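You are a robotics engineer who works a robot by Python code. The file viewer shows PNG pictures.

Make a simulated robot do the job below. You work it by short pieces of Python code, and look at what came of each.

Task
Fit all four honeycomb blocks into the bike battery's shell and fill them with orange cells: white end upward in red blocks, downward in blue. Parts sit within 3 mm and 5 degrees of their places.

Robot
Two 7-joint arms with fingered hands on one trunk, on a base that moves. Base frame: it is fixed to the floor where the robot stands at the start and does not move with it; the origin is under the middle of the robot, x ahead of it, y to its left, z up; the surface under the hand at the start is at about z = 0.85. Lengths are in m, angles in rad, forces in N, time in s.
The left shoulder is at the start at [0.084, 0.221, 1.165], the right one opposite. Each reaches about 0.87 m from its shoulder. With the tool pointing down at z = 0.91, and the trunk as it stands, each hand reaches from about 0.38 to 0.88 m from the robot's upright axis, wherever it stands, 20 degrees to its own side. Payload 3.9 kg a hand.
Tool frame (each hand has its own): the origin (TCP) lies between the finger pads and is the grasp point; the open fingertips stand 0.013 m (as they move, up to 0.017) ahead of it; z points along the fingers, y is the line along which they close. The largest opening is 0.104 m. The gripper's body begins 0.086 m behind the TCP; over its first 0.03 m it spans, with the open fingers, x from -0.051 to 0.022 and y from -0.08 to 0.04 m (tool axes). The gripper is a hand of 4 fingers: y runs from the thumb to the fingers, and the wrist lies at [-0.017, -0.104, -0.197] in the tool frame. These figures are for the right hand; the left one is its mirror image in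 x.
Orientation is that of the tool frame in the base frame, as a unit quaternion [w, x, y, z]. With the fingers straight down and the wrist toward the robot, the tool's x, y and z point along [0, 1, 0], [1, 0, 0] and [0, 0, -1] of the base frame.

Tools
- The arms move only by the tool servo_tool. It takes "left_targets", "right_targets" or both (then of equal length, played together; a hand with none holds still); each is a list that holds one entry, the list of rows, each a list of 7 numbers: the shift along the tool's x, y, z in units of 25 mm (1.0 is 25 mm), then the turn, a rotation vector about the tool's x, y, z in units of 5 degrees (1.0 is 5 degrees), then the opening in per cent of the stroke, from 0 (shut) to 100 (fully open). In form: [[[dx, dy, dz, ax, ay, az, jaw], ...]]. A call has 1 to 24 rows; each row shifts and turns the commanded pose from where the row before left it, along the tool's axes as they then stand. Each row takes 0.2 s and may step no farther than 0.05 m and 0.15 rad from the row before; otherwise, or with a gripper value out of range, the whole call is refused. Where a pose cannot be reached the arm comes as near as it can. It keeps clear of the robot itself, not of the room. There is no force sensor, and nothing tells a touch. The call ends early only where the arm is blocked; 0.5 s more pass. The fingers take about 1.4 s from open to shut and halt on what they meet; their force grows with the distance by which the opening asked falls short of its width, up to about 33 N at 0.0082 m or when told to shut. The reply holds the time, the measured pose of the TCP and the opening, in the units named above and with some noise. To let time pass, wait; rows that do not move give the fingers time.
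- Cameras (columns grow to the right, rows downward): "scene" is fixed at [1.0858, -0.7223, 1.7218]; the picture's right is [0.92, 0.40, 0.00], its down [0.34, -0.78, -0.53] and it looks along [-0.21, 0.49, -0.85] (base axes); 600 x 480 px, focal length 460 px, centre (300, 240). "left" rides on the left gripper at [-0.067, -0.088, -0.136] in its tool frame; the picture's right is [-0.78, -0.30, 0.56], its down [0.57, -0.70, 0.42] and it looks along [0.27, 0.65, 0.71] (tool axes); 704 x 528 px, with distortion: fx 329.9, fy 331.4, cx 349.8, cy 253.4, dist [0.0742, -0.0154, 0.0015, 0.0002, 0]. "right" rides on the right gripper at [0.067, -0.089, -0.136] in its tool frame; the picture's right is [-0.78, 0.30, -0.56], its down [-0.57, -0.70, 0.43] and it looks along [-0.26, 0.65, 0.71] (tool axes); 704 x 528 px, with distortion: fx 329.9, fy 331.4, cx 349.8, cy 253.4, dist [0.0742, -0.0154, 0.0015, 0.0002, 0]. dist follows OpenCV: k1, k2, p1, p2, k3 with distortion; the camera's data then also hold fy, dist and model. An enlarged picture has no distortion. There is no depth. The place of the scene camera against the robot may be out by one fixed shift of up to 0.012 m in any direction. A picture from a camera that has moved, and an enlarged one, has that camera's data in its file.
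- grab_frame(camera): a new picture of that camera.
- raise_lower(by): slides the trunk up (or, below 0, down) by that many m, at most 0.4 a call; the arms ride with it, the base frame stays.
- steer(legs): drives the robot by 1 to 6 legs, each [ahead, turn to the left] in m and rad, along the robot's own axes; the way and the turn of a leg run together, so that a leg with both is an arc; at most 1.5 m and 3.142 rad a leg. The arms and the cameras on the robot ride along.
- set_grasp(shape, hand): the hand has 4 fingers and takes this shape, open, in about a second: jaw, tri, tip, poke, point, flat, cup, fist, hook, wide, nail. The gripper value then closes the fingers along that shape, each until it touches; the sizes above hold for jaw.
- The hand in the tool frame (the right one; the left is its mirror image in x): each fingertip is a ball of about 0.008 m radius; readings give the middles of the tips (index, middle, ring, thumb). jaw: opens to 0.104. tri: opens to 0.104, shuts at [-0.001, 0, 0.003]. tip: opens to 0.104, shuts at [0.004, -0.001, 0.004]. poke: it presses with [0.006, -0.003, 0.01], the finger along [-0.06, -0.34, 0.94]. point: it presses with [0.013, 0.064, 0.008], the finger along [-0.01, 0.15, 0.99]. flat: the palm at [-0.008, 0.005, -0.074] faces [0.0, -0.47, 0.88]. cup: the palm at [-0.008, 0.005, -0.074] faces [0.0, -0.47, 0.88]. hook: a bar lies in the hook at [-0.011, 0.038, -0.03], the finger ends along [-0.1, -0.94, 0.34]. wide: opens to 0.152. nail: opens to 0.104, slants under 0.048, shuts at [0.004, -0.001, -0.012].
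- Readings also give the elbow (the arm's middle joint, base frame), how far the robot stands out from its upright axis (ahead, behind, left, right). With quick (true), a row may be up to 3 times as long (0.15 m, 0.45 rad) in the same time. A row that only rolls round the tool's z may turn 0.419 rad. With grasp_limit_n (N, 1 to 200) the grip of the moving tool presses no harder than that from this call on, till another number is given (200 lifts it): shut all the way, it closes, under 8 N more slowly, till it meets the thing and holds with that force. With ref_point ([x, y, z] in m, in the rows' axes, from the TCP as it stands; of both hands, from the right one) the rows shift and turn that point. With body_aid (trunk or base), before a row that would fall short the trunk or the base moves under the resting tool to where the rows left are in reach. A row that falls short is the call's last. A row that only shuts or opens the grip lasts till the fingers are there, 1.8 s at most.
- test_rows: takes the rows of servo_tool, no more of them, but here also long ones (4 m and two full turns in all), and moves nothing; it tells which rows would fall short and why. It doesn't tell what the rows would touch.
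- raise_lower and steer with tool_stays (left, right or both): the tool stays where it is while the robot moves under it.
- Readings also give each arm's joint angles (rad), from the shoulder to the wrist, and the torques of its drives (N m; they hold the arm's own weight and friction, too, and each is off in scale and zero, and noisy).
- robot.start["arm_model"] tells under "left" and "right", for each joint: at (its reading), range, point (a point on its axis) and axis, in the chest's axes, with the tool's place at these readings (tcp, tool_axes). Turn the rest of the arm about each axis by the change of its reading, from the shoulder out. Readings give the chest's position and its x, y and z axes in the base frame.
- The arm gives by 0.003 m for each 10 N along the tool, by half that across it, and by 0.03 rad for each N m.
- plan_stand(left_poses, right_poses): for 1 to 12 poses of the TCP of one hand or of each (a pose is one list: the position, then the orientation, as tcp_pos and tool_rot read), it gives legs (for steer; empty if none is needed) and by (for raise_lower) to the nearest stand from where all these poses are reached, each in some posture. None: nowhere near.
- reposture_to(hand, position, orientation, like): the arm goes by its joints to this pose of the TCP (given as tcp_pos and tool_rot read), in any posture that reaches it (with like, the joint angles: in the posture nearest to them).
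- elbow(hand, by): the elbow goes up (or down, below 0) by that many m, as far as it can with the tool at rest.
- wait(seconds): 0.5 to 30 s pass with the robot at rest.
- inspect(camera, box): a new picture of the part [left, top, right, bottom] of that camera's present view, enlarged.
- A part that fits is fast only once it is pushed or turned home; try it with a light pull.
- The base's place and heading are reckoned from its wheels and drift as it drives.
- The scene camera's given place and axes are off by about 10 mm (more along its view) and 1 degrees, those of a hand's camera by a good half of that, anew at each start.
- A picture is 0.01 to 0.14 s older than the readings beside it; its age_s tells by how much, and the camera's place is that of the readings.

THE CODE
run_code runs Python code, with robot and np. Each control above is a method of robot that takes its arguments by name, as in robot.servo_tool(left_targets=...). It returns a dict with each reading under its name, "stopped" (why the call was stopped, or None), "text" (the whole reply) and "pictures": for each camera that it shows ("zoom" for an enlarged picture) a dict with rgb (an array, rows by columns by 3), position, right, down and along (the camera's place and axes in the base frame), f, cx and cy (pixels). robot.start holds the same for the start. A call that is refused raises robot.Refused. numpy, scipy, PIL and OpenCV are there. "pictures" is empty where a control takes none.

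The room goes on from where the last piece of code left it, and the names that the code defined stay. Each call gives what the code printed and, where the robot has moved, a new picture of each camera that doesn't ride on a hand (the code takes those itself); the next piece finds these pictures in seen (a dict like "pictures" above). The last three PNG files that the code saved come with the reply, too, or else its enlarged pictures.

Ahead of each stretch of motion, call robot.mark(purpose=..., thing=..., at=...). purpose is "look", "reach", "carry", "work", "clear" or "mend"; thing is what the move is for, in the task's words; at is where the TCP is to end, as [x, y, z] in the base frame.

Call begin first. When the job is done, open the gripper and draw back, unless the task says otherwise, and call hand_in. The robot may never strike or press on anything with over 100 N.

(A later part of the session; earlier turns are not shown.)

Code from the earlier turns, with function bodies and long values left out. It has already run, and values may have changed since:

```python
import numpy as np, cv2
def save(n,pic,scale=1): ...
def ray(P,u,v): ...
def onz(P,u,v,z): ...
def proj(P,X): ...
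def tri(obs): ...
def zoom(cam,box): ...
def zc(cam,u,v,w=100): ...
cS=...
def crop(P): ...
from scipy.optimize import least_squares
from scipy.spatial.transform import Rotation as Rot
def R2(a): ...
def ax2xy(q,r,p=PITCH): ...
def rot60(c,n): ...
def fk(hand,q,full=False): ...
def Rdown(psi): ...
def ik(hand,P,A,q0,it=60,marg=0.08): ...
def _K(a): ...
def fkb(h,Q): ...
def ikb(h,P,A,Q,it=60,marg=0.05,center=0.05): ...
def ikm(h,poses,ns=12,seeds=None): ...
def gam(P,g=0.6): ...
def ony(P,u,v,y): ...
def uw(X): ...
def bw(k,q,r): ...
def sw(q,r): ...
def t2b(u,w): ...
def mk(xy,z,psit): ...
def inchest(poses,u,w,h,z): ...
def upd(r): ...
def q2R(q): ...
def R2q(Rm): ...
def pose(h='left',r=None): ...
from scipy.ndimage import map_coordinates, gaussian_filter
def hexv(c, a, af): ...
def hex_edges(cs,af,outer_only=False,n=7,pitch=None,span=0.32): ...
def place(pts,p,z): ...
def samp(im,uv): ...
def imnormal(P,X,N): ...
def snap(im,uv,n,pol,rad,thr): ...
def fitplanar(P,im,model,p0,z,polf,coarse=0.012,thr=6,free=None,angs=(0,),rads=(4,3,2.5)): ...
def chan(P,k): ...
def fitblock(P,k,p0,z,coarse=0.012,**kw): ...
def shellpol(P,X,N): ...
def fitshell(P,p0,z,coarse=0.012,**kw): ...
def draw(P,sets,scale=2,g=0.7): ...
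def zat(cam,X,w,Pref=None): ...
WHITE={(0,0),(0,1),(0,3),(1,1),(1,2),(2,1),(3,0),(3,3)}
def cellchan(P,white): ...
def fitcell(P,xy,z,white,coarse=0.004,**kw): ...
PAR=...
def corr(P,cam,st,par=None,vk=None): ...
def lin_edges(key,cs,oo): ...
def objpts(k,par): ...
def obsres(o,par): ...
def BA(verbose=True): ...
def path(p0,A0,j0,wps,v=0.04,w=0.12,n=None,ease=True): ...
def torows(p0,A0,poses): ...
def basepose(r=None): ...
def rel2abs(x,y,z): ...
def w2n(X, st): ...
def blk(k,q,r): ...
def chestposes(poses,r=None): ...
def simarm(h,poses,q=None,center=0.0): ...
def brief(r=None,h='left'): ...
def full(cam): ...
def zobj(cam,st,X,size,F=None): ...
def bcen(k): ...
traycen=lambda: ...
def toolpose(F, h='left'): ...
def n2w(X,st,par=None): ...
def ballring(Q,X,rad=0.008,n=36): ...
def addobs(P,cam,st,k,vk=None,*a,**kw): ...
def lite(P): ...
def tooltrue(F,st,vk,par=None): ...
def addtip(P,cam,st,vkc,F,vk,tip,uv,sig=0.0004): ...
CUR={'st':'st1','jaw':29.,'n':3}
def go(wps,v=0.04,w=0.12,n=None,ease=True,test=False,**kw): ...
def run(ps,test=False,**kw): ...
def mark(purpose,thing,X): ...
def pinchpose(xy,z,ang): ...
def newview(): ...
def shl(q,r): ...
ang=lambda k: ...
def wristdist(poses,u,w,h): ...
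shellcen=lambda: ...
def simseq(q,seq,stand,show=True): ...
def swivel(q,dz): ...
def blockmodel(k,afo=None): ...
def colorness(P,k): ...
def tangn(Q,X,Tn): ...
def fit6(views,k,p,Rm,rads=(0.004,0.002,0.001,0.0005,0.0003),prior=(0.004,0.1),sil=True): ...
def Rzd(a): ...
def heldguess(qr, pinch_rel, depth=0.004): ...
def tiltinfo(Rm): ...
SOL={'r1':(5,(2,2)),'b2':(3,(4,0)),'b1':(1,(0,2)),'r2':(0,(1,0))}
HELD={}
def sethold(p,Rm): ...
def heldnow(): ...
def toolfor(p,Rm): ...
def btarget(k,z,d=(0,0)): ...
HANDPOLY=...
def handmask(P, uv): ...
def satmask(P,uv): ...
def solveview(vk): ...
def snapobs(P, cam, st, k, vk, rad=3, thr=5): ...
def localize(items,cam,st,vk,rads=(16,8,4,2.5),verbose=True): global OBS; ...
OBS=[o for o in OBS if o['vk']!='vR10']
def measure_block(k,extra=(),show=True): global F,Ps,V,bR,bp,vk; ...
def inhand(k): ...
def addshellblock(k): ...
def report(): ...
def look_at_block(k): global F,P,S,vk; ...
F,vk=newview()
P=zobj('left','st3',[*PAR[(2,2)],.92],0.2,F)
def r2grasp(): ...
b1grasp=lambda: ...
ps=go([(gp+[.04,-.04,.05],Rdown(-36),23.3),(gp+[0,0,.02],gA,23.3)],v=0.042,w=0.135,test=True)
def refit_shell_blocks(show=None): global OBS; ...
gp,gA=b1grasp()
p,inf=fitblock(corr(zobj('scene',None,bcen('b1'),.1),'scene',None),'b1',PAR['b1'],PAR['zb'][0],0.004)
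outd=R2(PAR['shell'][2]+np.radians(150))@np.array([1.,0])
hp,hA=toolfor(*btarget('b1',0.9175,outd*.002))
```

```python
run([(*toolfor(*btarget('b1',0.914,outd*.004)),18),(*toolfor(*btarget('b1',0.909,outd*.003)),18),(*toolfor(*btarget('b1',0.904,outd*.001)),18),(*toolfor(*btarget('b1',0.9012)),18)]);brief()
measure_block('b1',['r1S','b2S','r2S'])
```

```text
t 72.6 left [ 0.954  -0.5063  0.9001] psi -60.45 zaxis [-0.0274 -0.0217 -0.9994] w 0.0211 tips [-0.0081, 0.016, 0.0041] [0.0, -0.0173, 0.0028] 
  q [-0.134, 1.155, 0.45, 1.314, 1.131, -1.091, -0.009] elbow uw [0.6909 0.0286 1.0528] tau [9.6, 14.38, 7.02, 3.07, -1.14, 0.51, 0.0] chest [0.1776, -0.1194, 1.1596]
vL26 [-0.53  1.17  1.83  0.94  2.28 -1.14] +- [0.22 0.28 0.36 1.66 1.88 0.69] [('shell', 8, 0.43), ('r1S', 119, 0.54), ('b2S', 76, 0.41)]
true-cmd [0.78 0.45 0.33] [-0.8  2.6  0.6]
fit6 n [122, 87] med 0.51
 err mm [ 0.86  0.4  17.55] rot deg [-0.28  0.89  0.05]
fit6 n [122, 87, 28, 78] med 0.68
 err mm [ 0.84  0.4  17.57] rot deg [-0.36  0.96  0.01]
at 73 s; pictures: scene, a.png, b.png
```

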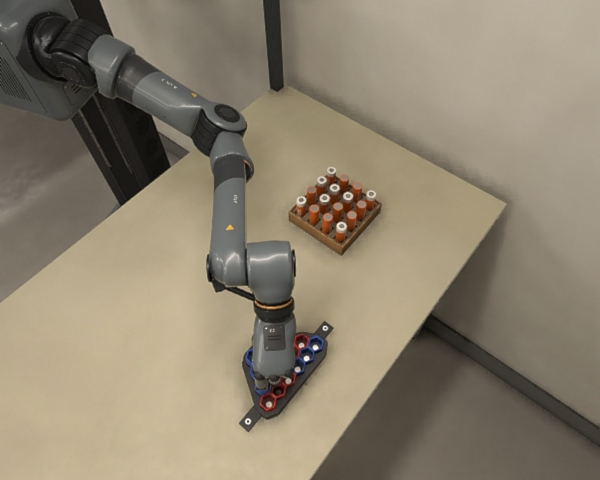

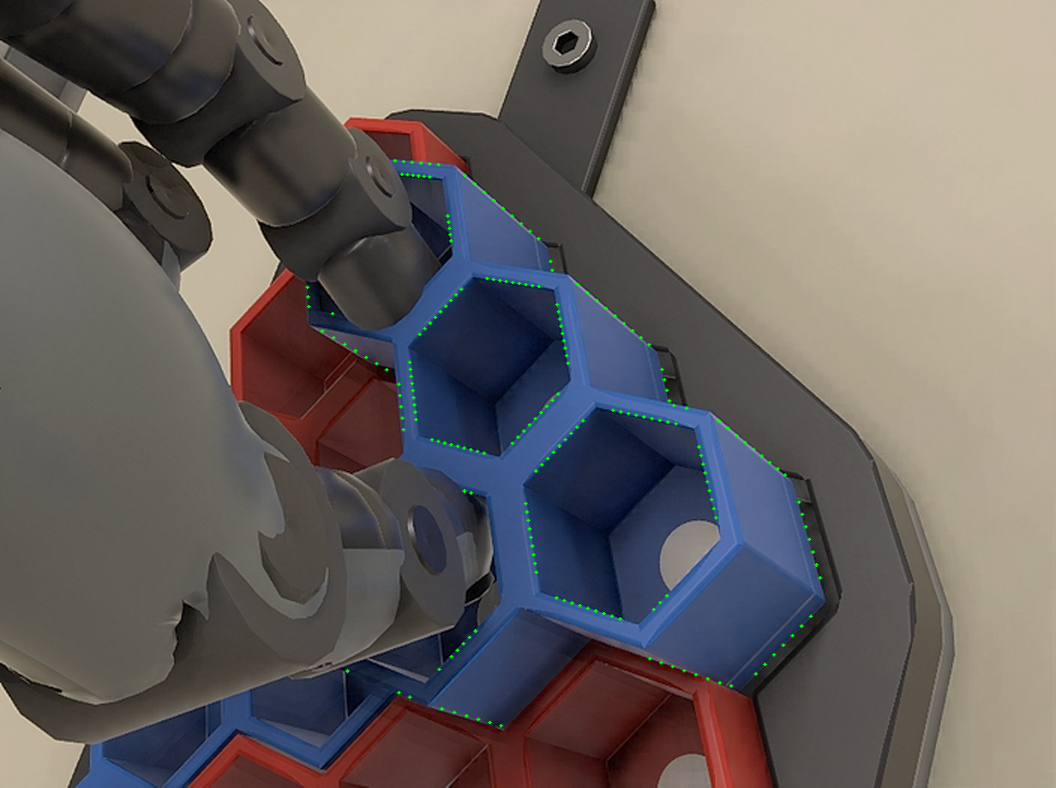

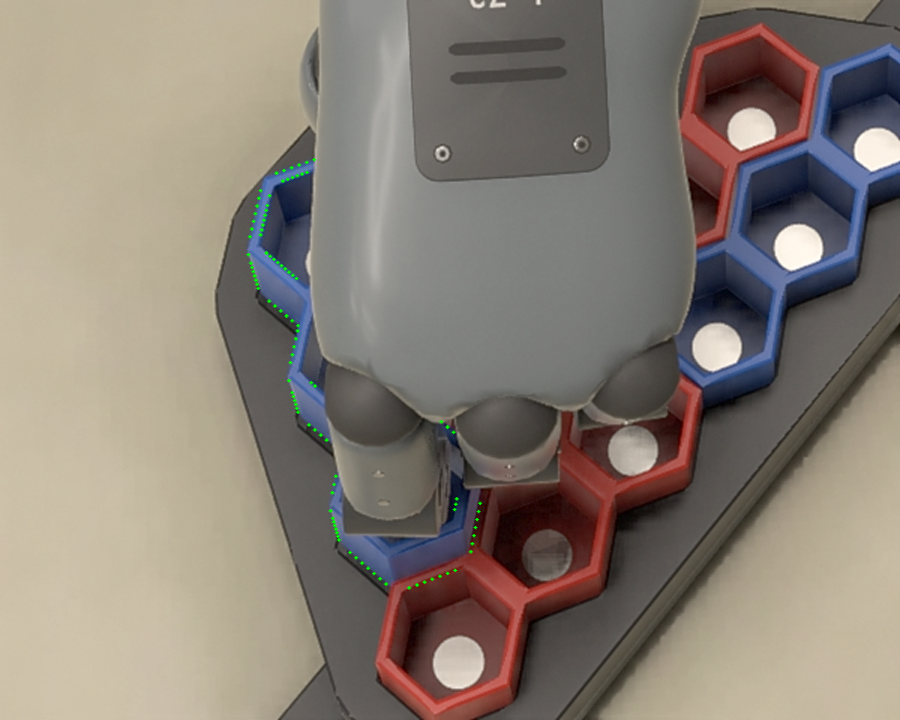

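```python
run([(*toolfor(*btarget('b1',z,-outd*.0003)),18) for z in (0.899,0.896,0.892)]);brief()
measure_block('b1',['r1S','b2S','r2S'])
```

```text
t 73.4 left [ 0.9527 -0.5077  0.8906] psi -60.45 zaxis [-0.0134 -0.0118 -0.9998] w 0.0211 tips [-0.0081, 0.016, 0.0041] [0.0, -0.0173, 0.0028] 
  q [-0.134, 1.145, 0.429, 1.314, 1.107, -1.068, -0.003] elbow uw [0.6898 0.0298 1.0489] tau [9.64, 13.68, 6.86, 3.06, -1.4, 0.65, 0.05] chest [0.1776, -0.1193, 1.1596]
vL27 [-0.94  0.54  0.45 -0.13  0.02  0.09] +- [0.15 0.22 0.27 1.37 1.25 0.67] [('r1S', 134, 0.61), ('b2S', 66, 0.41)]
true-cmd [ 0.93 -0.74 -0.68] [ 2.1 -0.3  0.2]
fit6 n [121, 58] med 0.49
 err mm [ 1.07 -0.52  7.64] rot deg [0.61 0.24 0.15]
fit6 n [122, 59, 15, 62] med 0.74
 err mm [ 0.89 -0.41  7.93] rot deg [0.85 0.35 0.19]
at 73 s; pictures: scene, a.png, b.png
```

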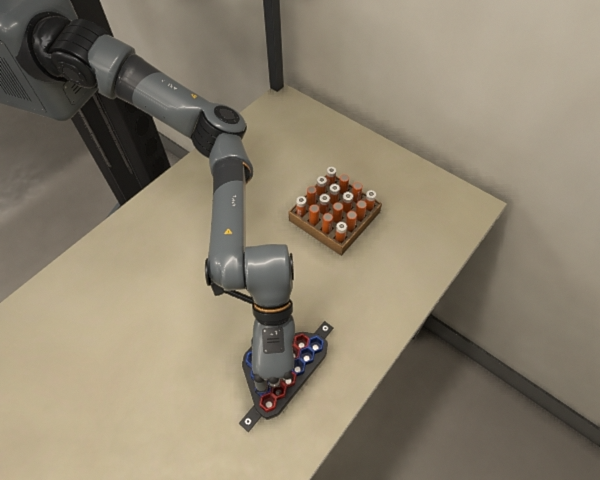

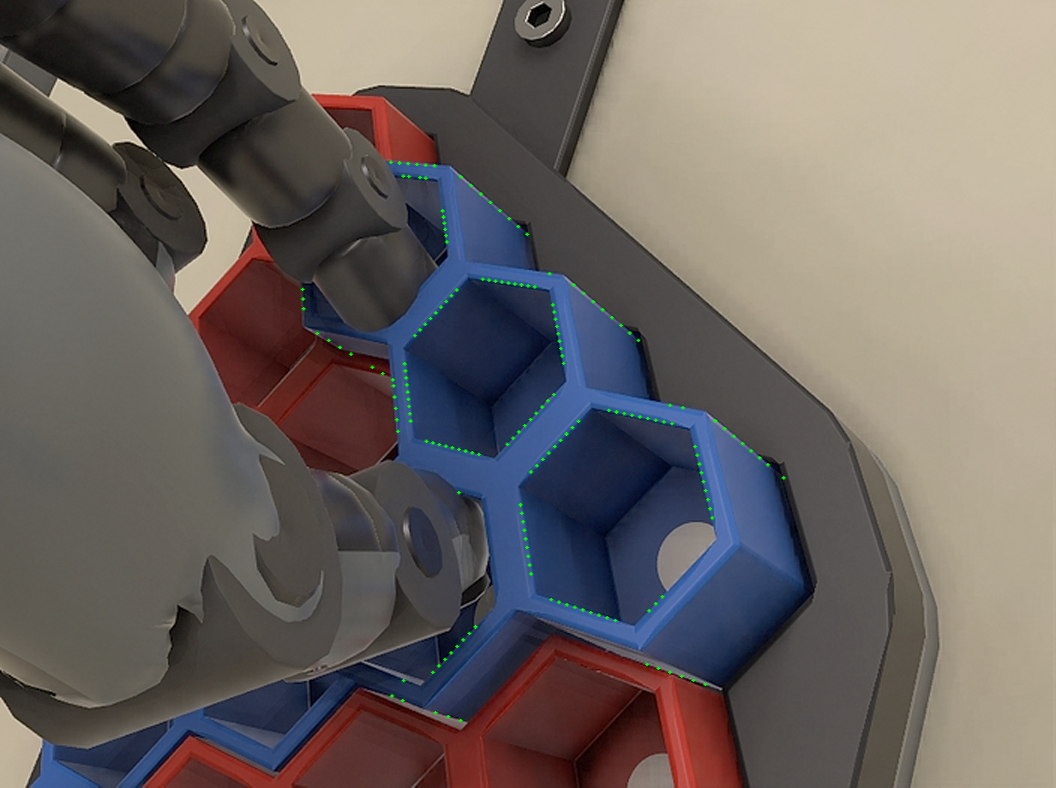

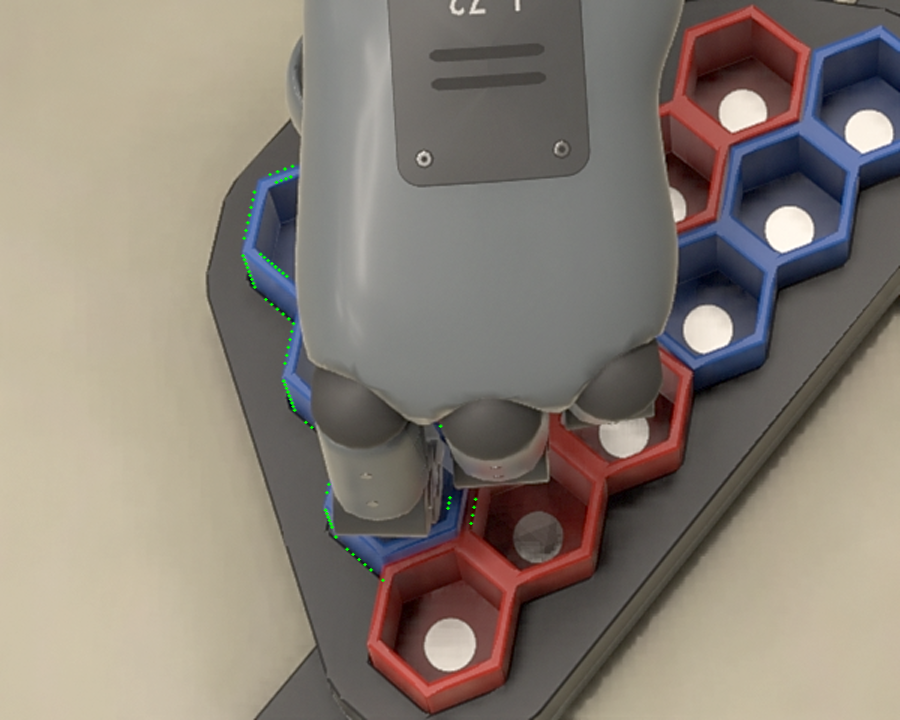

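```python
p2,A2=toolfor(*btarget('b1',0.8850,outd*.0001))
run([(p2+[0,0,.003],A2,18),(p2,A2,18)]);brief()
mark('clear','blue honeycomb block',p2+[0,0,.04])
run([(p2,A2,25.5)]);brief()
PINCH=np.array([-0.0042,-0.0005,0.0034]);PANG=14.;CDEP=0.006;CH=-56.
cellgrasp=lambda k:pinchpose(PAR[k],PAR['zc'][0]-CDEP,CH)
gp,gA=cellgrasp((2,3))
ps=path(CUR['p'],CUR['A'],25.5,[(p2+[0,0,.006],A2,25.5),(p2+[0,0,.018],A2,25.5)],n=2,ease=False)
ps=[(p2+[0,0,.006],A2,25.5),(p2+[0,0,.018],A2,25.5)]
ps+=path(*ps[-1],[(p2+[-.003,0.04,.06],Rdown(-56),29),(gp+[0.003,-0.04,.04],gA,29),(gp+[0,0,.021],gA,29)],v=0.042)
mark('reach','orange cell',gp)
run(ps);brief()
addshellblock('b1');refit_shell_blocks('c')
F,vk=newview();save('a',gam(F),1.5);save('b',gam(zobj('right','st3',shellcen(),.15)),1.5)
```

```text
t 74.1 left [ 0.9539 -0.5059  0.8834] psi -61.03 zaxis [-0.0046 -0.0301 -0.9995] w 0.0211 tips [-0.0081, 0.016, 0.0041] [0.0, -0.0173, 0.0028] 
  q [-0.15, 1.126, 0.438, 1.326, 1.105, -1.044, -0.017] elbow uw [0.685  0.0323 1.0439] tau [7.81, 13.78, 6.78, 3.21, -1.2, 0.44, 0.03] chest [0.1776, -0.1193, 1.1596]
t 74.9 left [ 0.9538 -0.5058  0.8836] psi -61.03 zaxis [-0.0046 -0.0301 -0.9995] w 0.0236 tips [-0.0083, 0.0195, 0.0034] [0.0007, -0.0198, 0.0033] 
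  q [-0.15, 1.126, 0.438, 1.326, 1.105, -1.044, -0.017] elbow uw [0.6867 0.0303 1.0452] tau [8.23, 13.41, 6.72, 3.75, -1.24, 0.48, -0.01] chest [0.1775, -0.1192, 1.1596]
t 77.9 left [ 0.928  -0.1671  0.9426] psi -41.07 zaxis [ 0.007  -0.0056 -1.    ] w 0.0299 tips [-0.0094, 0.0223, 0.0038] [0.0013, -0.023, 0.0028] 
  q [-0.84, 0.609, 1.258, 1.89, 1.131, -1.312, -0.045] elbow uw [0.5231 0.1876 1.0205] tau [-6.85, 8.19, 6.71, 2.72, -1.2, 0.44, 0.06] chest [0.1785, -0.1199, 1.1581]
r1 moved [0.06 0.05 0.82] 0.87
b2 moved [ 0.08 -0.05  2.28] 0.88
b1 moved [ 0.37  0.04 -0.99] 0.89
r2 moved [ 0.   -0.03  0.02] 0.89
r1 offset mm [0.08 0.15] deg 0.01
b2 offset mm [0.36 0.03] deg 0.01
b1 offset mm [0.37 0.04] deg -0.06
r2 offset mm [ 0.46 -0.33] deg -0.0
at 78 s; pictures: scene, c.png, a.png, b.png
```

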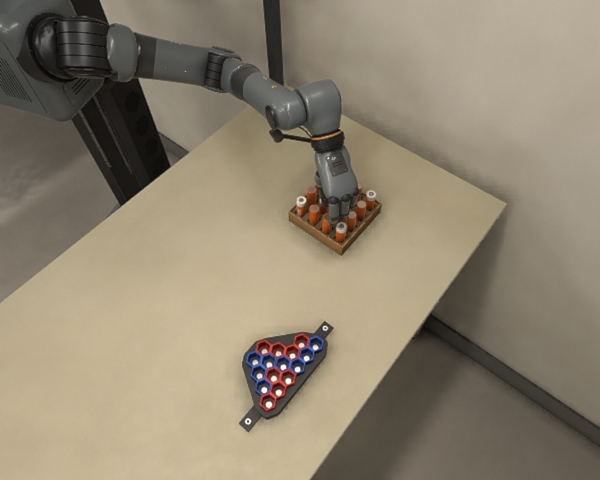

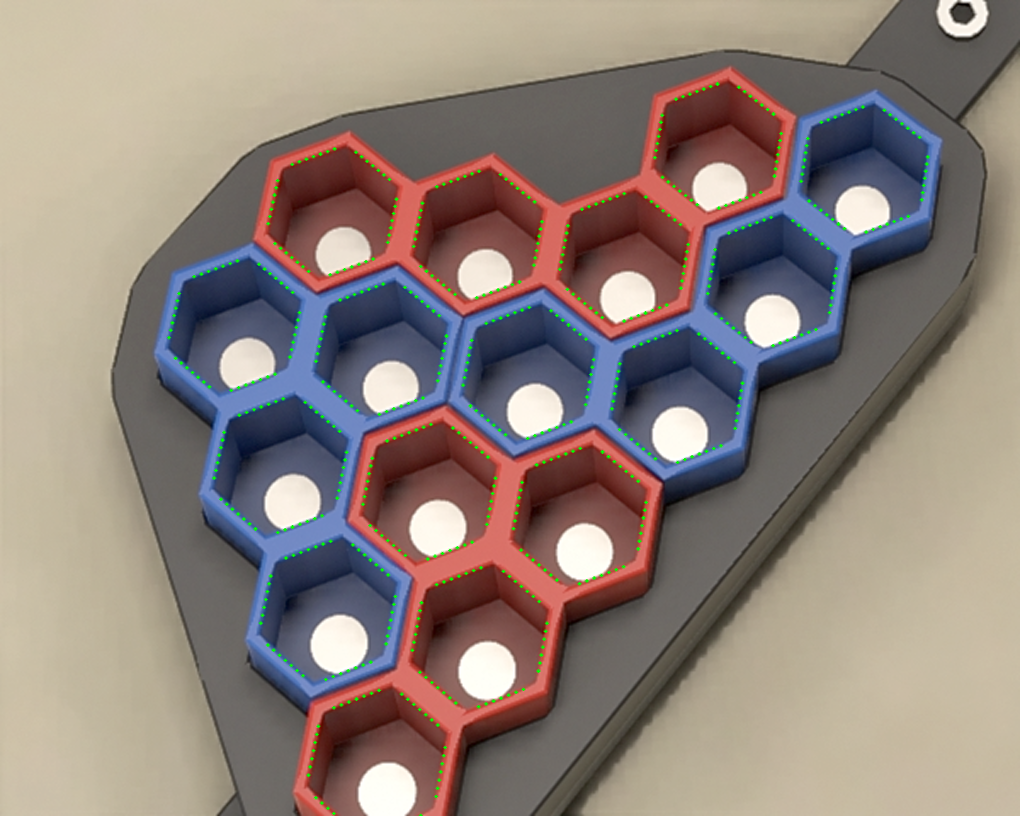

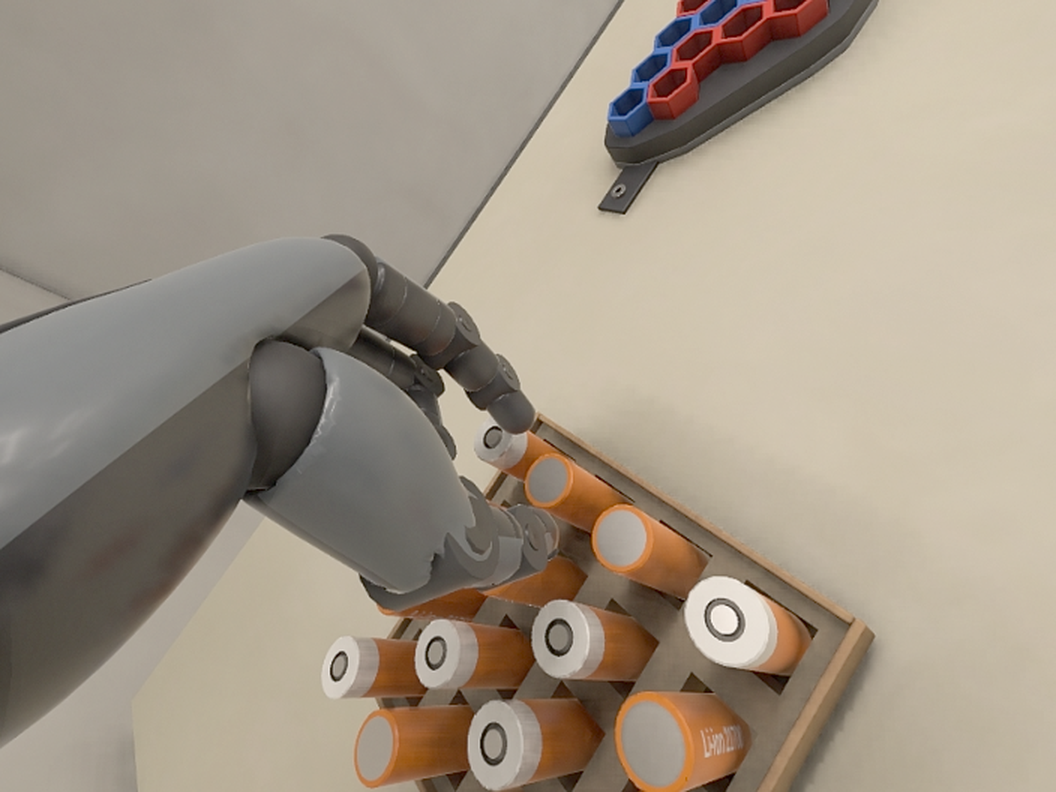

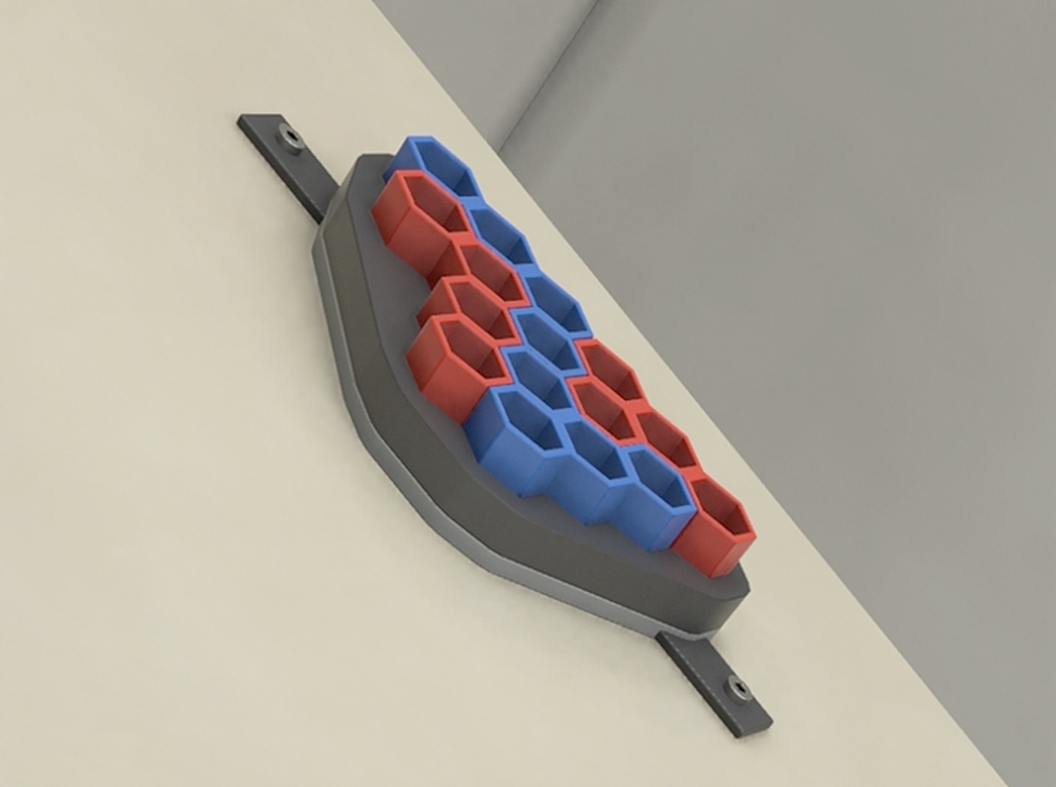

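```python
INTRAY=set(cS)
def look_at_tray(k,show=False):
    global F,vk,P
    F,vk=newview();st='st3'
    P=zobj('left',st,[*PAR[k],0.925],0.16,F);P2=zoom('left',[190,290,610,528])
    Q=corr(P,'left',st);p,inf=fitcell(Q,PAR[k],PAR['zc'][0],k in WHITE,0.005)
    if inf['frac']>.7: PAR[vk][:2]=PAR[k]-p[:2]
    else: print('target top not found',inf['frac'])
    items=[(P,c) for c in INTRAY]+[(P2,c) for c in INTRAY if np.linalg.norm(PAR[c]-PAR[k])>.06]
    localize(items,'left',st,vk,rads=(7,4,2.5),verbose=show)
    tp,tA=tooltrue(F,st,vk);d=tp-CUR['p']
    p,inf=fitcell(corr(P,'left',st,None,vk),PAR[k],PAR['zc'][int(k in WHITE)],k in WHITE,0.002)
    print('tray: true-cmd',np.round(d*1e3,2),np.round(Rot.from_matrix(tA@CUR['A'].T).as_rotvec()*1e3,1),'cell off',np.round((p[:2]-PAR[k])*1e3,2),round(inf['frac'],2),'n',len([o for o in OBS if o['vk']==vk]))
    CUR['p'],CUR['A']=tp,tA
    if show:
        Q=corr(P,'left',st,None,vk);save('a',draw(Q,[(proj(Q,objpts(c,PAR)),(0,255,0)) for c in INTRAY],1.7))
    return p[:2],inf['frac'],d
xy,fr,d=look_at_tray((2,3),True)
```

```text
vL29 [ 0.64 -1.15 -1.04 -0.28 -0.5  -0.72] +- [0.15 0.18 0.19 1.06 1.14 0.49] [((1, 2), 12, 0.18), ((1, 3), 24, 0.41), ((0, 3), 20, 0.49), ((2, 3), 16, 0.22), ((2, 1), 24, 0.14), ((0, 2), 24, 0.24), ((1, 1), 24, 0.19), ((0, 3), 24, 0.33), ((2, 0), 24, 0.18), ((3, 0), 24, 0.08)]
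tray: true-cmd [1.09 1.19 0.31] [-1.3 -4.1 -4.4] cell off [-0.01  0.03] 1.0 n 10
at 78 s; pictures: a.png
```

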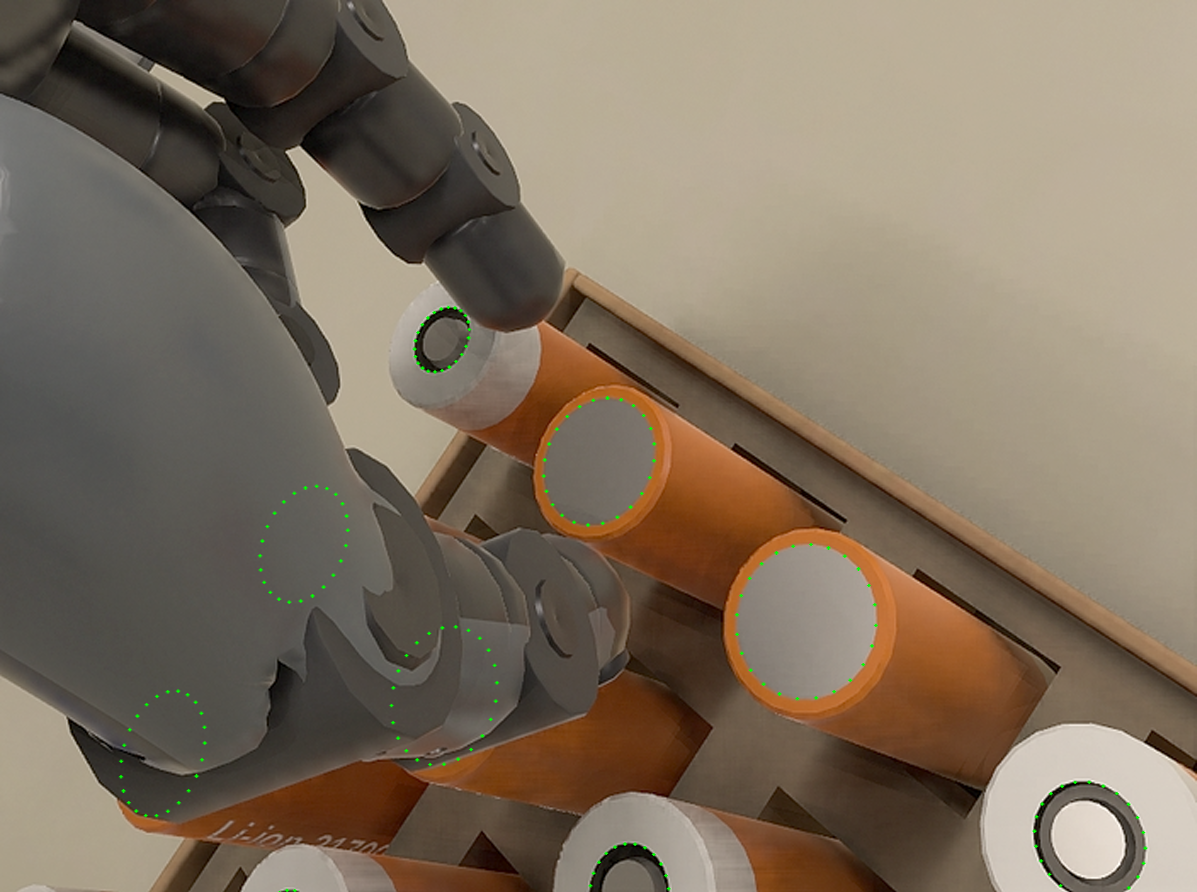

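```python
gp,gA=pinchpose(xy,PAR['zc'][0]-CDEP,CH)
run([(gp+[0,0,.011],gA,29),(gp+[0,0,.003],gA,29),(gp,gA,29)]);
run([(gp,gA,15)]);brief()
A1=gam(zobj('left','st3',gp+[0,0,-.025],0.11))
mark('carry','orange cell',pinchpose(shl(5,0),0.924,CH)[0])
go([(gp+[0,0,.04],gA,15),(gp+[0,-0.012,.085],gA,15)],v=0.03);brief()
F,vk=newview();Hc=zobj('left','st3',CUR['p']+[0,0,-.025],0.11,F)
save('a',A1,1.5);save('b',gam(Hc),1.5);save('c',gam(zobj('scene','st3',CUR['p']+[0,0,-.025],0.11)),1.5)
```

```text
t 80.2 left [ 0.9282 -0.1681  0.9203] psi -41.23 zaxis [ 0.0043 -0.0046 -1.    ] w 0.0167 tips [-0.0088, 0.0126, 0.0041] [0.0016, -0.0164, 0.002] 
  q [-0.824, 0.581, 1.215, 1.88, 1.1, -1.276, -0.059] elbow uw [0.517  0.1859 1.0143] tau [-6.21, 8.03, 6.91, 3.25, -1.18, 0.57, 0.02] chest [0.1786, -0.1199, 1.1581]
t 81.7 left [ 0.9275 -0.1829  1.0067] psi -41.23 zaxis [ 0.0061 -0.0038 -1.    ] w 0.0167 tips [-0.0078, 0.0143, 0.0042] [0.0007, -0.0167, 0.0025] 
  q [-0.86, 0.717, 1.354, 1.902, 1.189, -1.424, 0.031] elbow uw [0.5441 0.1904 1.0466] tau [-4.8, 8.13, 6.71, 2.7, -1.22, 0.56, 0.02] chest [0.1787, -0.1198, 1.1581]
at 82 s; pictures: scene, a.png, b.png, c.png
```

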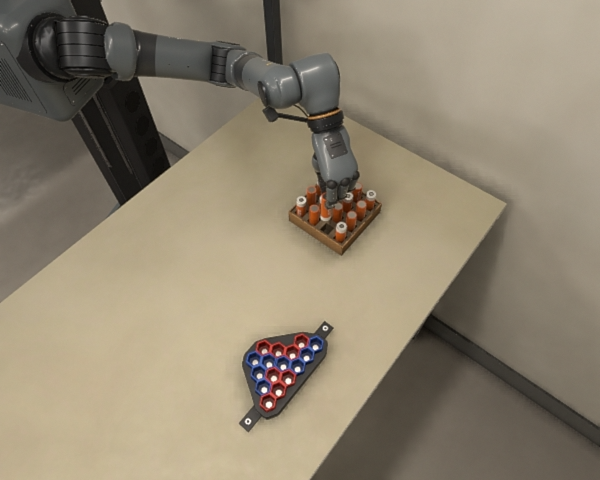

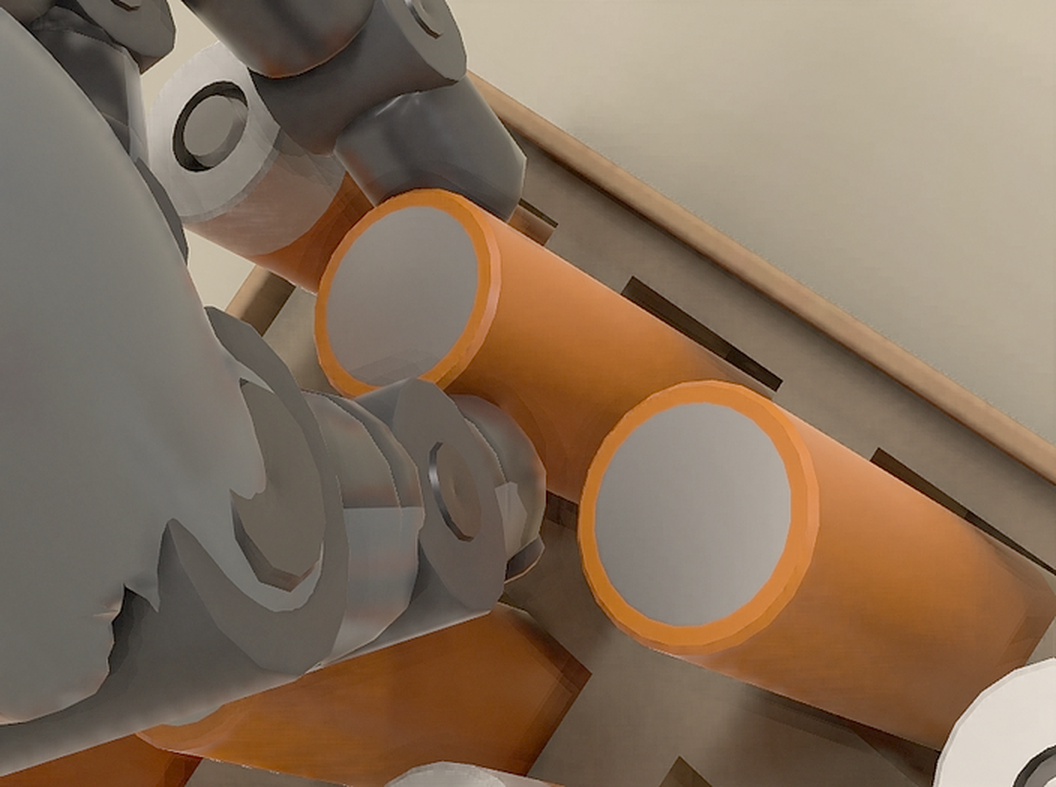

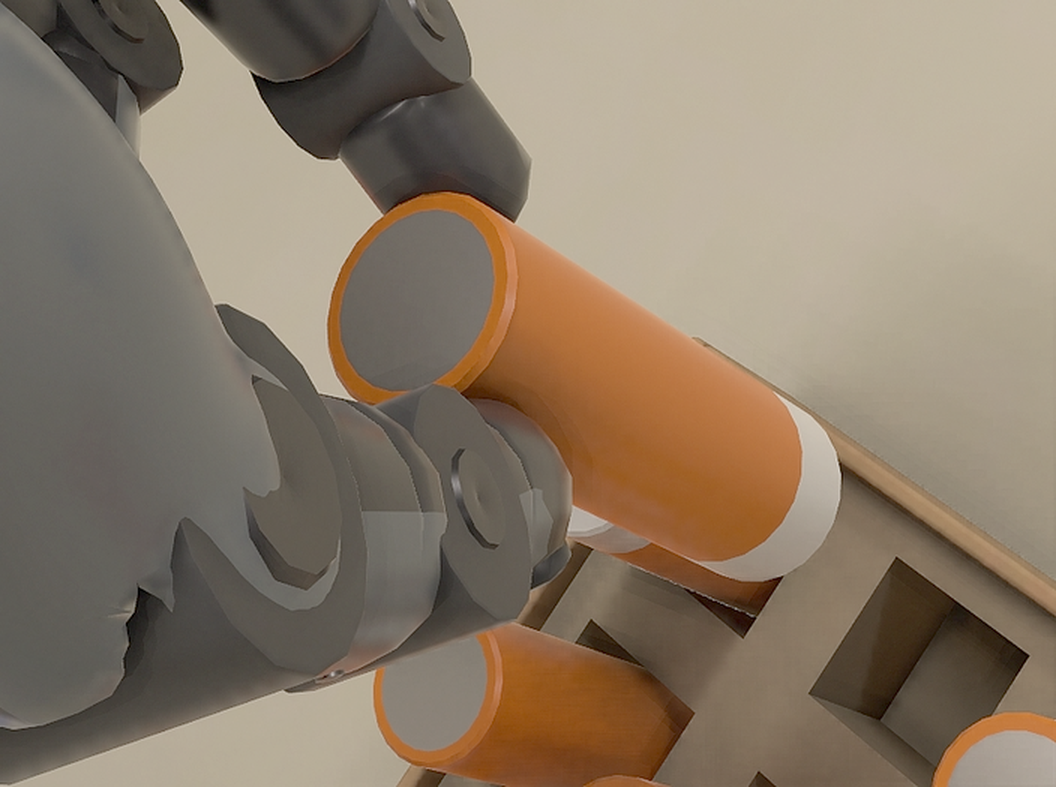

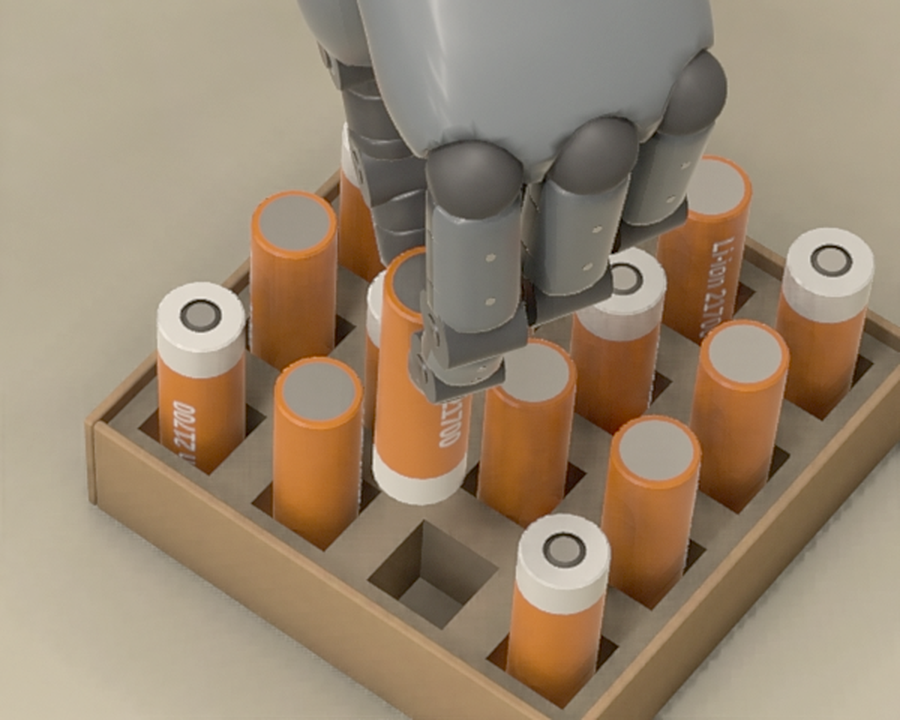

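```python
CSH=dict(R=0.0105,Lb=0.0692,band=0.0105,ch=0.0008)
def cellpts(Q,Tp,Bt,white,sh=None):
    sh=sh or CSH;R_=sh['R'];u=(Bt-Tp)/np.linalg.norm(Bt-Tp);o=np.array(Q['position'])
    v=o-Tp;vp=v-(v@u)*u;D=np.linalg.norm(vp);e1=vp/D;e2=np.cross(u,e1);al=np.arccos(R_/D)
    X=[];Tn=[];N=[];g=[]
    def arc(s,r,ths,gi,nrm):
        for t in ths:
            e=np.cos(t)*e1+np.sin(t)*e2;X.append(Tp+u*s+r*e);Tn.append(-np.sin(t)*e1+np.cos(t)*e2);N.append(e if nrm=='r' else nrm);g.append(gi)
    arc(0,PAR['rc'][int(white)],np.linspace(0,2*np.pi,24,endpoint=False),0,'r')
    for sg in (-1,1):
        e=np.cos(al)*e1+sg*np.sin(al)*e2
        for s in np.linspace(0.006,0.067,22): X.append(Tp+u*s+R_*e);Tn.append(u);N.append(e);g.append(1)
    arc(sh['Lb'],R_,np.linspace(-al*.92,al*.92,25),2,u)
    arc(sh['band'] if white else 0.07-sh['band'],R_,np.linspace(-al*.8,al*.8,15),3,u)
    arc(sh['ch'],R_,np.pi+np.linspace(-1.4,1.4,13),4,'r')
    return np.array(X),np.array(Tn),np.array(N),np.array(g)
def celledges(Q,Tp,Bt,white):
    X,Tn,N,g=cellpts(Q,Tp,Bt,white);uv,n=tangn(Q,X,Tn);n*=np.sign(((proj(Q,X+N*1e-4)-uv)*n).sum(1))[:,None];return uv,n,g
def cgrad(ims,U,n,h=.9):
    return np.stack([samp(c,U+n*h)-samp(c,U-n*h) for c in ims],-1)
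def cellsnap(Q,ims,uv,n,g,white,rad,cam,thr=9):
    s=np.arange(-rad,rad+.01,.25);a=uv[:,None]+n[:,None]*s[None,:,None];nn=n[:,None]
    G=cgrad(ims,a,nn);gr=np.linalg.norm(G,axis=-1)
    gr[g==0]=(G[g==0][...,2] if white else G[g==0][...,0]-G[g==0][...,2])
    gr[g==3]=G[g==3][...,2]*(-1 if white else 1)
    gr=np.nan_to_num(gr,nan=-1);i=(gr*(1-.25*(s/rad)**2)).argmax(1);m=gr[np.arange(len(i)),i]
    w=np.clip(gr-.5*m[:,None],0,None)*(np.abs(s[None]-s[i][:,None])<=2);off=(w*s).sum(1)/(w.sum(1)+1e-9)
    E=uv+n*off[:,None];ok=(m>thr)&(i>0)&(i<len(s)-1)
    ins=np.stack([samp(c,E-n*2.2) for c in ims],-1);ins=np.nan_to_num(ins)
    orange=(ins[:,0]>1.35*ins[:,1])&(ins[:,1]>ins[:,2]*1.15)&(ins[:,1]>0.26*ins[:,0]);wh=(ins.min(1)>70)&(ins.max(1)<1.45*ins.min(1))
    ok&=np.where((g==1)|(g==2)|(g==4),orange|wh,True)
    if cam=='left': ok&=handmask2(Q,E)
    return E,ok
THUMBPOLY=np.array([(0,330),(150,270),(300,228),(350,232),(400,265),(470,310),(520,385),(536,415),(525,440),(497,428),(470,425),(455,440),(480,480),(515,486),(540,500),(553,530),(540,555),(400,612),(360,590),(250,510),(0,760)])/1.5
def handmask2(P,uv):
    global HANDPOLY
    old=HANDPOLY;HANDPOLY=THUMBPOLY
    try: return handmask(P,uv)
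    finally: HANDPOLY=old
def fitheld(views,Tp,Bt,white,search=0.004,freeshape=False,pT=0.002,verbose=True):
    Tp=np.array(Tp,float);Bt=np.array(Bt,float);T0=Tp.copy()
    IM=[[gaussian_filter(Q['rgb'][...,c].astype(float)**.7*5.27,.7) for c in range(3)] for Q,_ in views]
    Q,cam=views[0]
    if search:
        p,inf=fitcell(Q,Tp[:2],Tp[2],white,0.004)
        if inf['frac']>.5: Bt[:2]+=p[:2]-Tp[:2];Tp[:2]=p[:2]
        ims=[gaussian_filter(c,1.) for c in IM[0]];uv,n,g=celledges(Q,Tp,Bt,white);sel=((g==1)|(g==2)|((g==3)&(not white)))
        if cam=='left': sel&=handmask2(Q,uv)
        Jx=(celledges(Q,Tp,Bt+[1e-3,0,0],white)[0]-uv)/1e-3;Jy=(celledges(Q,Tp,Bt+[0,1e-3,0],white)[0]-uv)/1e-3
        d=np.arange(-search,search+1e-9,.00025);D=np.array(np.meshgrid(d,d)).reshape(2,-1).T
        U=uv[sel][None]+D[:,0,None,None]*Jx[sel]+D[:,1,None,None]*Jy[sel]
        G=np.nan_to_num(cgrad(ims,U,n[sel],1.3));gr=np.linalg.norm(G,axis=-1)
        b=g[sel]==3;gr[:,b]=np.clip(G[:,b][...,2],0,None)*1.5
        ins=np.nan_to_num(np.stack([samp(c,U-n[sel]*3) for c in ims],-1))
        orange=(ins[...,0]>1.3*ins[...,1])&(ins[...,1]>ins[...,2]*1.15)&(ins[...,1]>.4*ins[...,0]);wh=(ins.min(-1)>80)&(ins.max(-1)<1.4*ins.min(-1))
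        sc=(np.sqrt(np.clip(gr,0,60))*(orange|(wh&(not white)))).sum(1);Bt[:2]+=D[sc.argmax()]
    sh=dict(CSH)
    def unpack(x):
        t=Tp+x[:3];b=Bt+x[:3]+[x[3],x[4],0];b=t+(b-t)/np.linalg.norm(b-t)*.07
        s_=dict(sh)
        if freeshape: s_['R']+=x[5];s_['Lb']+=x[6];s_['band']+=x[7]
        return t,b,s_
    for rad in (6,4,2.5,2):
        Dt=[]
        for (Q,cam),ims in zip(views,IM):
            uv,n,g=celledges(Q,Tp,Bt,white);E,ok=cellsnap(Q,ims,uv,n,g,white,rad,cam);Dt.append((Q,E,n,ok,g))
        def res(x):
            t,b,s_=unpack(x)
            return np.concatenate([((proj(Q,cellpts(Q,t,b,white,s_)[0])-E)*n).sum(1)[ok]/.5 for Q,E,n,ok,g in Dt]+[(t-T0)/pT])
        s=least_squares(res,np.zeros(8 if freeshape else 5),loss='cauchy',x_scale=1e-3);Tp,Bt,sh2=unpack(s.x)
    sd=np.sqrt(np.diag(np.linalg.pinv(s.jac.T@s.jac)))
    if verbose: print(' cellfit n',[[int((ok&(g==i)).sum()) for i in range(5)] for _,_,_,ok,g in Dt],'med',round(float(np.median(np.abs(s.fun)))*.5,2),'sd',np.round(sd*1e3,2),{k:round(v*1e3,2) for k,v in sh2.items()} if freeshape else '')
    return Tp,Bt,[(celledges(Q,Tp,Bt,white)[0],E[ok]) for Q,E,n,ok,g in Dt]
def cellguess():
    c=CUR['p']+CUR['A']@PINCH;u=CUR['A'][:,2];return c-u*CDEP,c+u*(0.07-CDEP)
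INTRAY.discard((2,3))
P2=zoom('left',[190,290,610,528]);P3=zobj('left','st3',[*shl(2,1),.885],.2,F)
localize([(P2,c) for c in INTRAY]+[(P3,k+'S') for k in SOL],'left','st3',vk,rads=(7,4,2.5))
CUR['p'],CUR['A']=tooltrue(F,'st3',vk)
Sc=zobj('scene','st3',CUR['p']+[0,0,-.025],0.11)
V=[(corr(Hc,'left','st3',None,vk),'left'),(corr(Sc,'scene',None),'scene')]
T0,B0=cellguess()
for vv,fs in ((V[:1],False),(V,False),(V,True)):
    Tp,Bt,dr=fitheld(vv,T0,B0,False,freeshape=fs);print(np.round((Tp-T0)*1e3,2),np.round((Bt-B0)*1e3,2))
save('a',draw(V[0][0],[(dr[0][0],(255,0,255)),(dr[0][1],(0,255,0))],2));save('b',draw(V[1][0],[(dr[1][0],(255,0,255)),(dr[1][1],(0,255,0))],2))
```

```text
vL30 [ 1.89 -0.98 -0.74 -0.13 -0.92 -0.5 ] +- [0.11 0.1  0.12 0.28 0.48 0.17] [((1, 2), 24, 0.13), ((2, 1), 24, 0.1), ((3, 1), 24, 0.11), ((0, 2), 17, 0.2), ((2, 2), 24, 0.2), ((3, 2), 10, 0.07), ((1, 3), 24, 0.25), ((1, 1), 24, 0.13), ((0, 3), 24, 0.29), ((2, 0), 19, 0.13), ((3, 0), 24, 0.1), ('r1S', 168, 0.14), ('b2S', 168, 0.12), ('b1S', 168, 0.13), ('r2S', 168, 0.16)]
Traceback (most recent call last):
  File "code67", line 48, in fitheld
    ims=[gaussian_filter(c,1.) for c in IM[0]];uv,n,g=celledges(Q,Tp,Bt,white);sel=((g==1)|(g==2)|((g==3)&(not white)))
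                                                      ~~~~~~~~~^^^^^^^^^^^^^^^
  File "code67", line 19, in celledges
    X,Tn,N,g=cellpts(Q,Tp,Bt,white);uv,n=tangn(Q,X,Tn);n*=np.sign(((proj(Q,X+N*1e-4)-uv)*n).sum(1))[:,None];return uv,n,g
             ~~~~~~~^^^^^^^^^^^^^^^
  File "code67", line 14, in cellpts
    arc(sh['Lb'],R_,np.linspace(-al*.92,al*.92,25),2,u)
    ~~~^^^^^^^^^^^^^^^^^^^^^^^^^^^^^^^^^^^^^^^^^^^^^^^^
  File "code67", line 9, in arc
    e=np.cos(t)*e1+np.sin(t)*e2;X.append(Tp+u*s+r*e);Tn.append(-np.sin(t)*e1+np.cos(t)*e2);N.append(e if nrm=='r' else nrm);g.append(gi)
                                                                                                         ^^^^^^^^
ValueError: The truth value of an array with more than one element is ambiguous. Use a.any() or a.all()
at 82 s; pictures: 370_zoom.png, 371_zoom.png, 373_zoom.png
```

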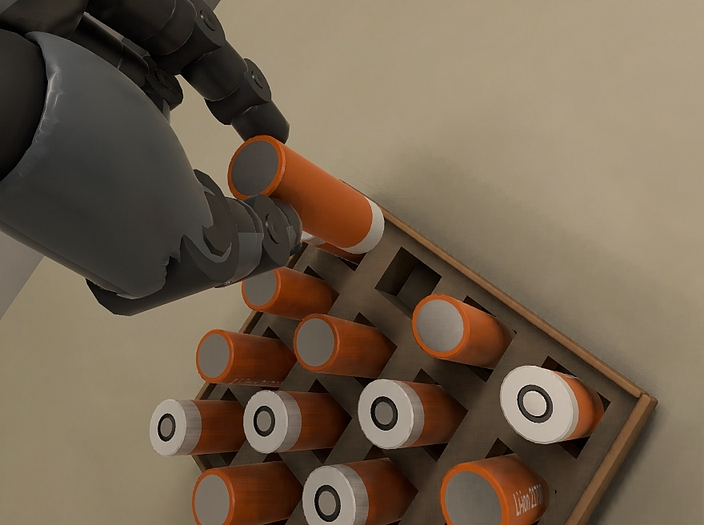

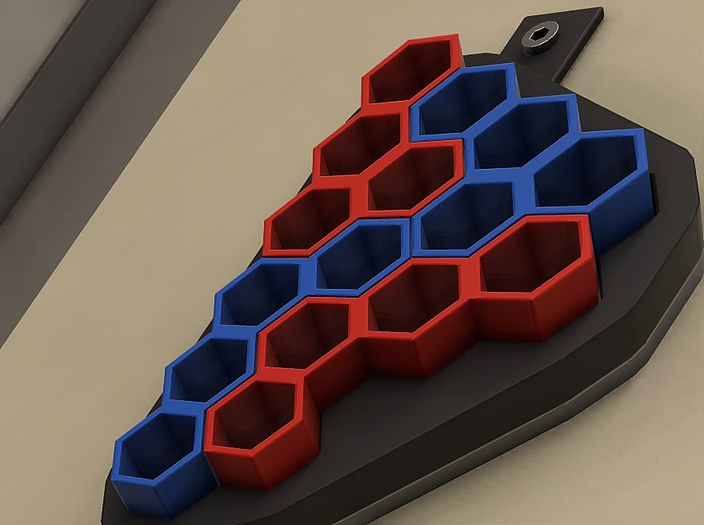

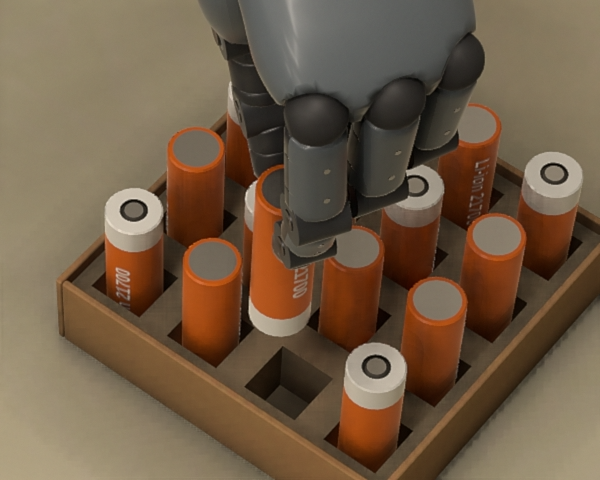

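```python
def cellpts(Q,Tp,Bt,white,sh=None):
    sh=sh or CSH;R_=sh['R'];u=(Bt-Tp)/np.linalg.norm(Bt-Tp);o=np.array(Q['position'])
    v=o-Tp;vp=v-(v@u)*u;D=np.linalg.norm(vp);e1=vp/D;e2=np.cross(u,e1);al=np.arccos(R_/D)
    X=[];Tn=[];N=[];g=[]
    def arc(s,r,t,gi,axial):
        e=np.outer(np.cos(t),e1)+np.outer(np.sin(t),e2);X.append(Tp+u*s+r*e);Tn.append(-np.outer(np.sin(t),e1)+np.outer(np.cos(t),e2));N.append(e);g.append(np.full(len(t),gi))
    arc(0,PAR['rc'][int(white)],np.linspace(0,2*np.pi,24,endpoint=False),0,False)
    for sg in (-1,1):
        e=np.cos(al)*e1+sg*np.sin(al)*e2;s=np.linspace(0.006,0.067,22)
        X.append(Tp+np.outer(s,u)+R_*e);Tn.append(np.tile(u,(22,1)));N.append(np.tile(e,(22,1)));g.append(np.full(22,1))
    arc(sh['Lb'],R_,np.linspace(-al*.92,al*.92,25),2,True)
    arc(sh['band'] if white else 0.07-sh['band'],R_,np.linspace(-al*.8,al*.8,15),3,True)
    arc(sh['ch'],R_,np.pi+np.linspace(-1.4,1.4,13),4,False)
    return np.vstack(X),np.vstack(Tn),np.vstack(N),np.concatenate(g)
for vv,fs in ((V[:1],False),(V,False),(V,True)):
    Tp,Bt,dr=fitheld(vv,T0,B0,False,freeshape=fs);print(np.round((Tp-T0)*1e3,2),np.round((Bt-B0)*1e3,2))
save('a',draw(V[0][0],[(dr[0][0],(255,0,255)),(dr[0][1],(0,255,0))],2));save('b',draw(V[1][0],[(dr[1][0],(255,0,255)),(dr[1][1],(0,255,0))],2))
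```

```text
cellfit n [[17, 32, 25, 15, 7]] med 0.25 sd [0.18 0.05 0.2  0.09 0.05] 
[-1.14  0.48  1.96] [-1.56  1.2   1.97]
 cellfit n [[17, 32, 25, 15, 7], [11, 32, 25, 15, 6]] med 0.33 sd [0.04 0.03 0.04 0.05 0.05] 
[-0.49  0.37  1.28] [-1.25  1.18  1.29]
 cellfit n [[17, 32, 25, 15, 7], [11, 32, 25, 15, 6]] med 0.22 sd [0.05 0.04 0.05 0.07 0.05 0.02 0.1  0.1 ] {'R': np.float64(10.56), 'Lb': np.float64(69.14), 'band': np.float64(11.18), 'ch': 0.8}
[-0.49  0.39  1.26] [-1.24  1.17  1.26]
at 82 s; pictures: a.png, b.png
```

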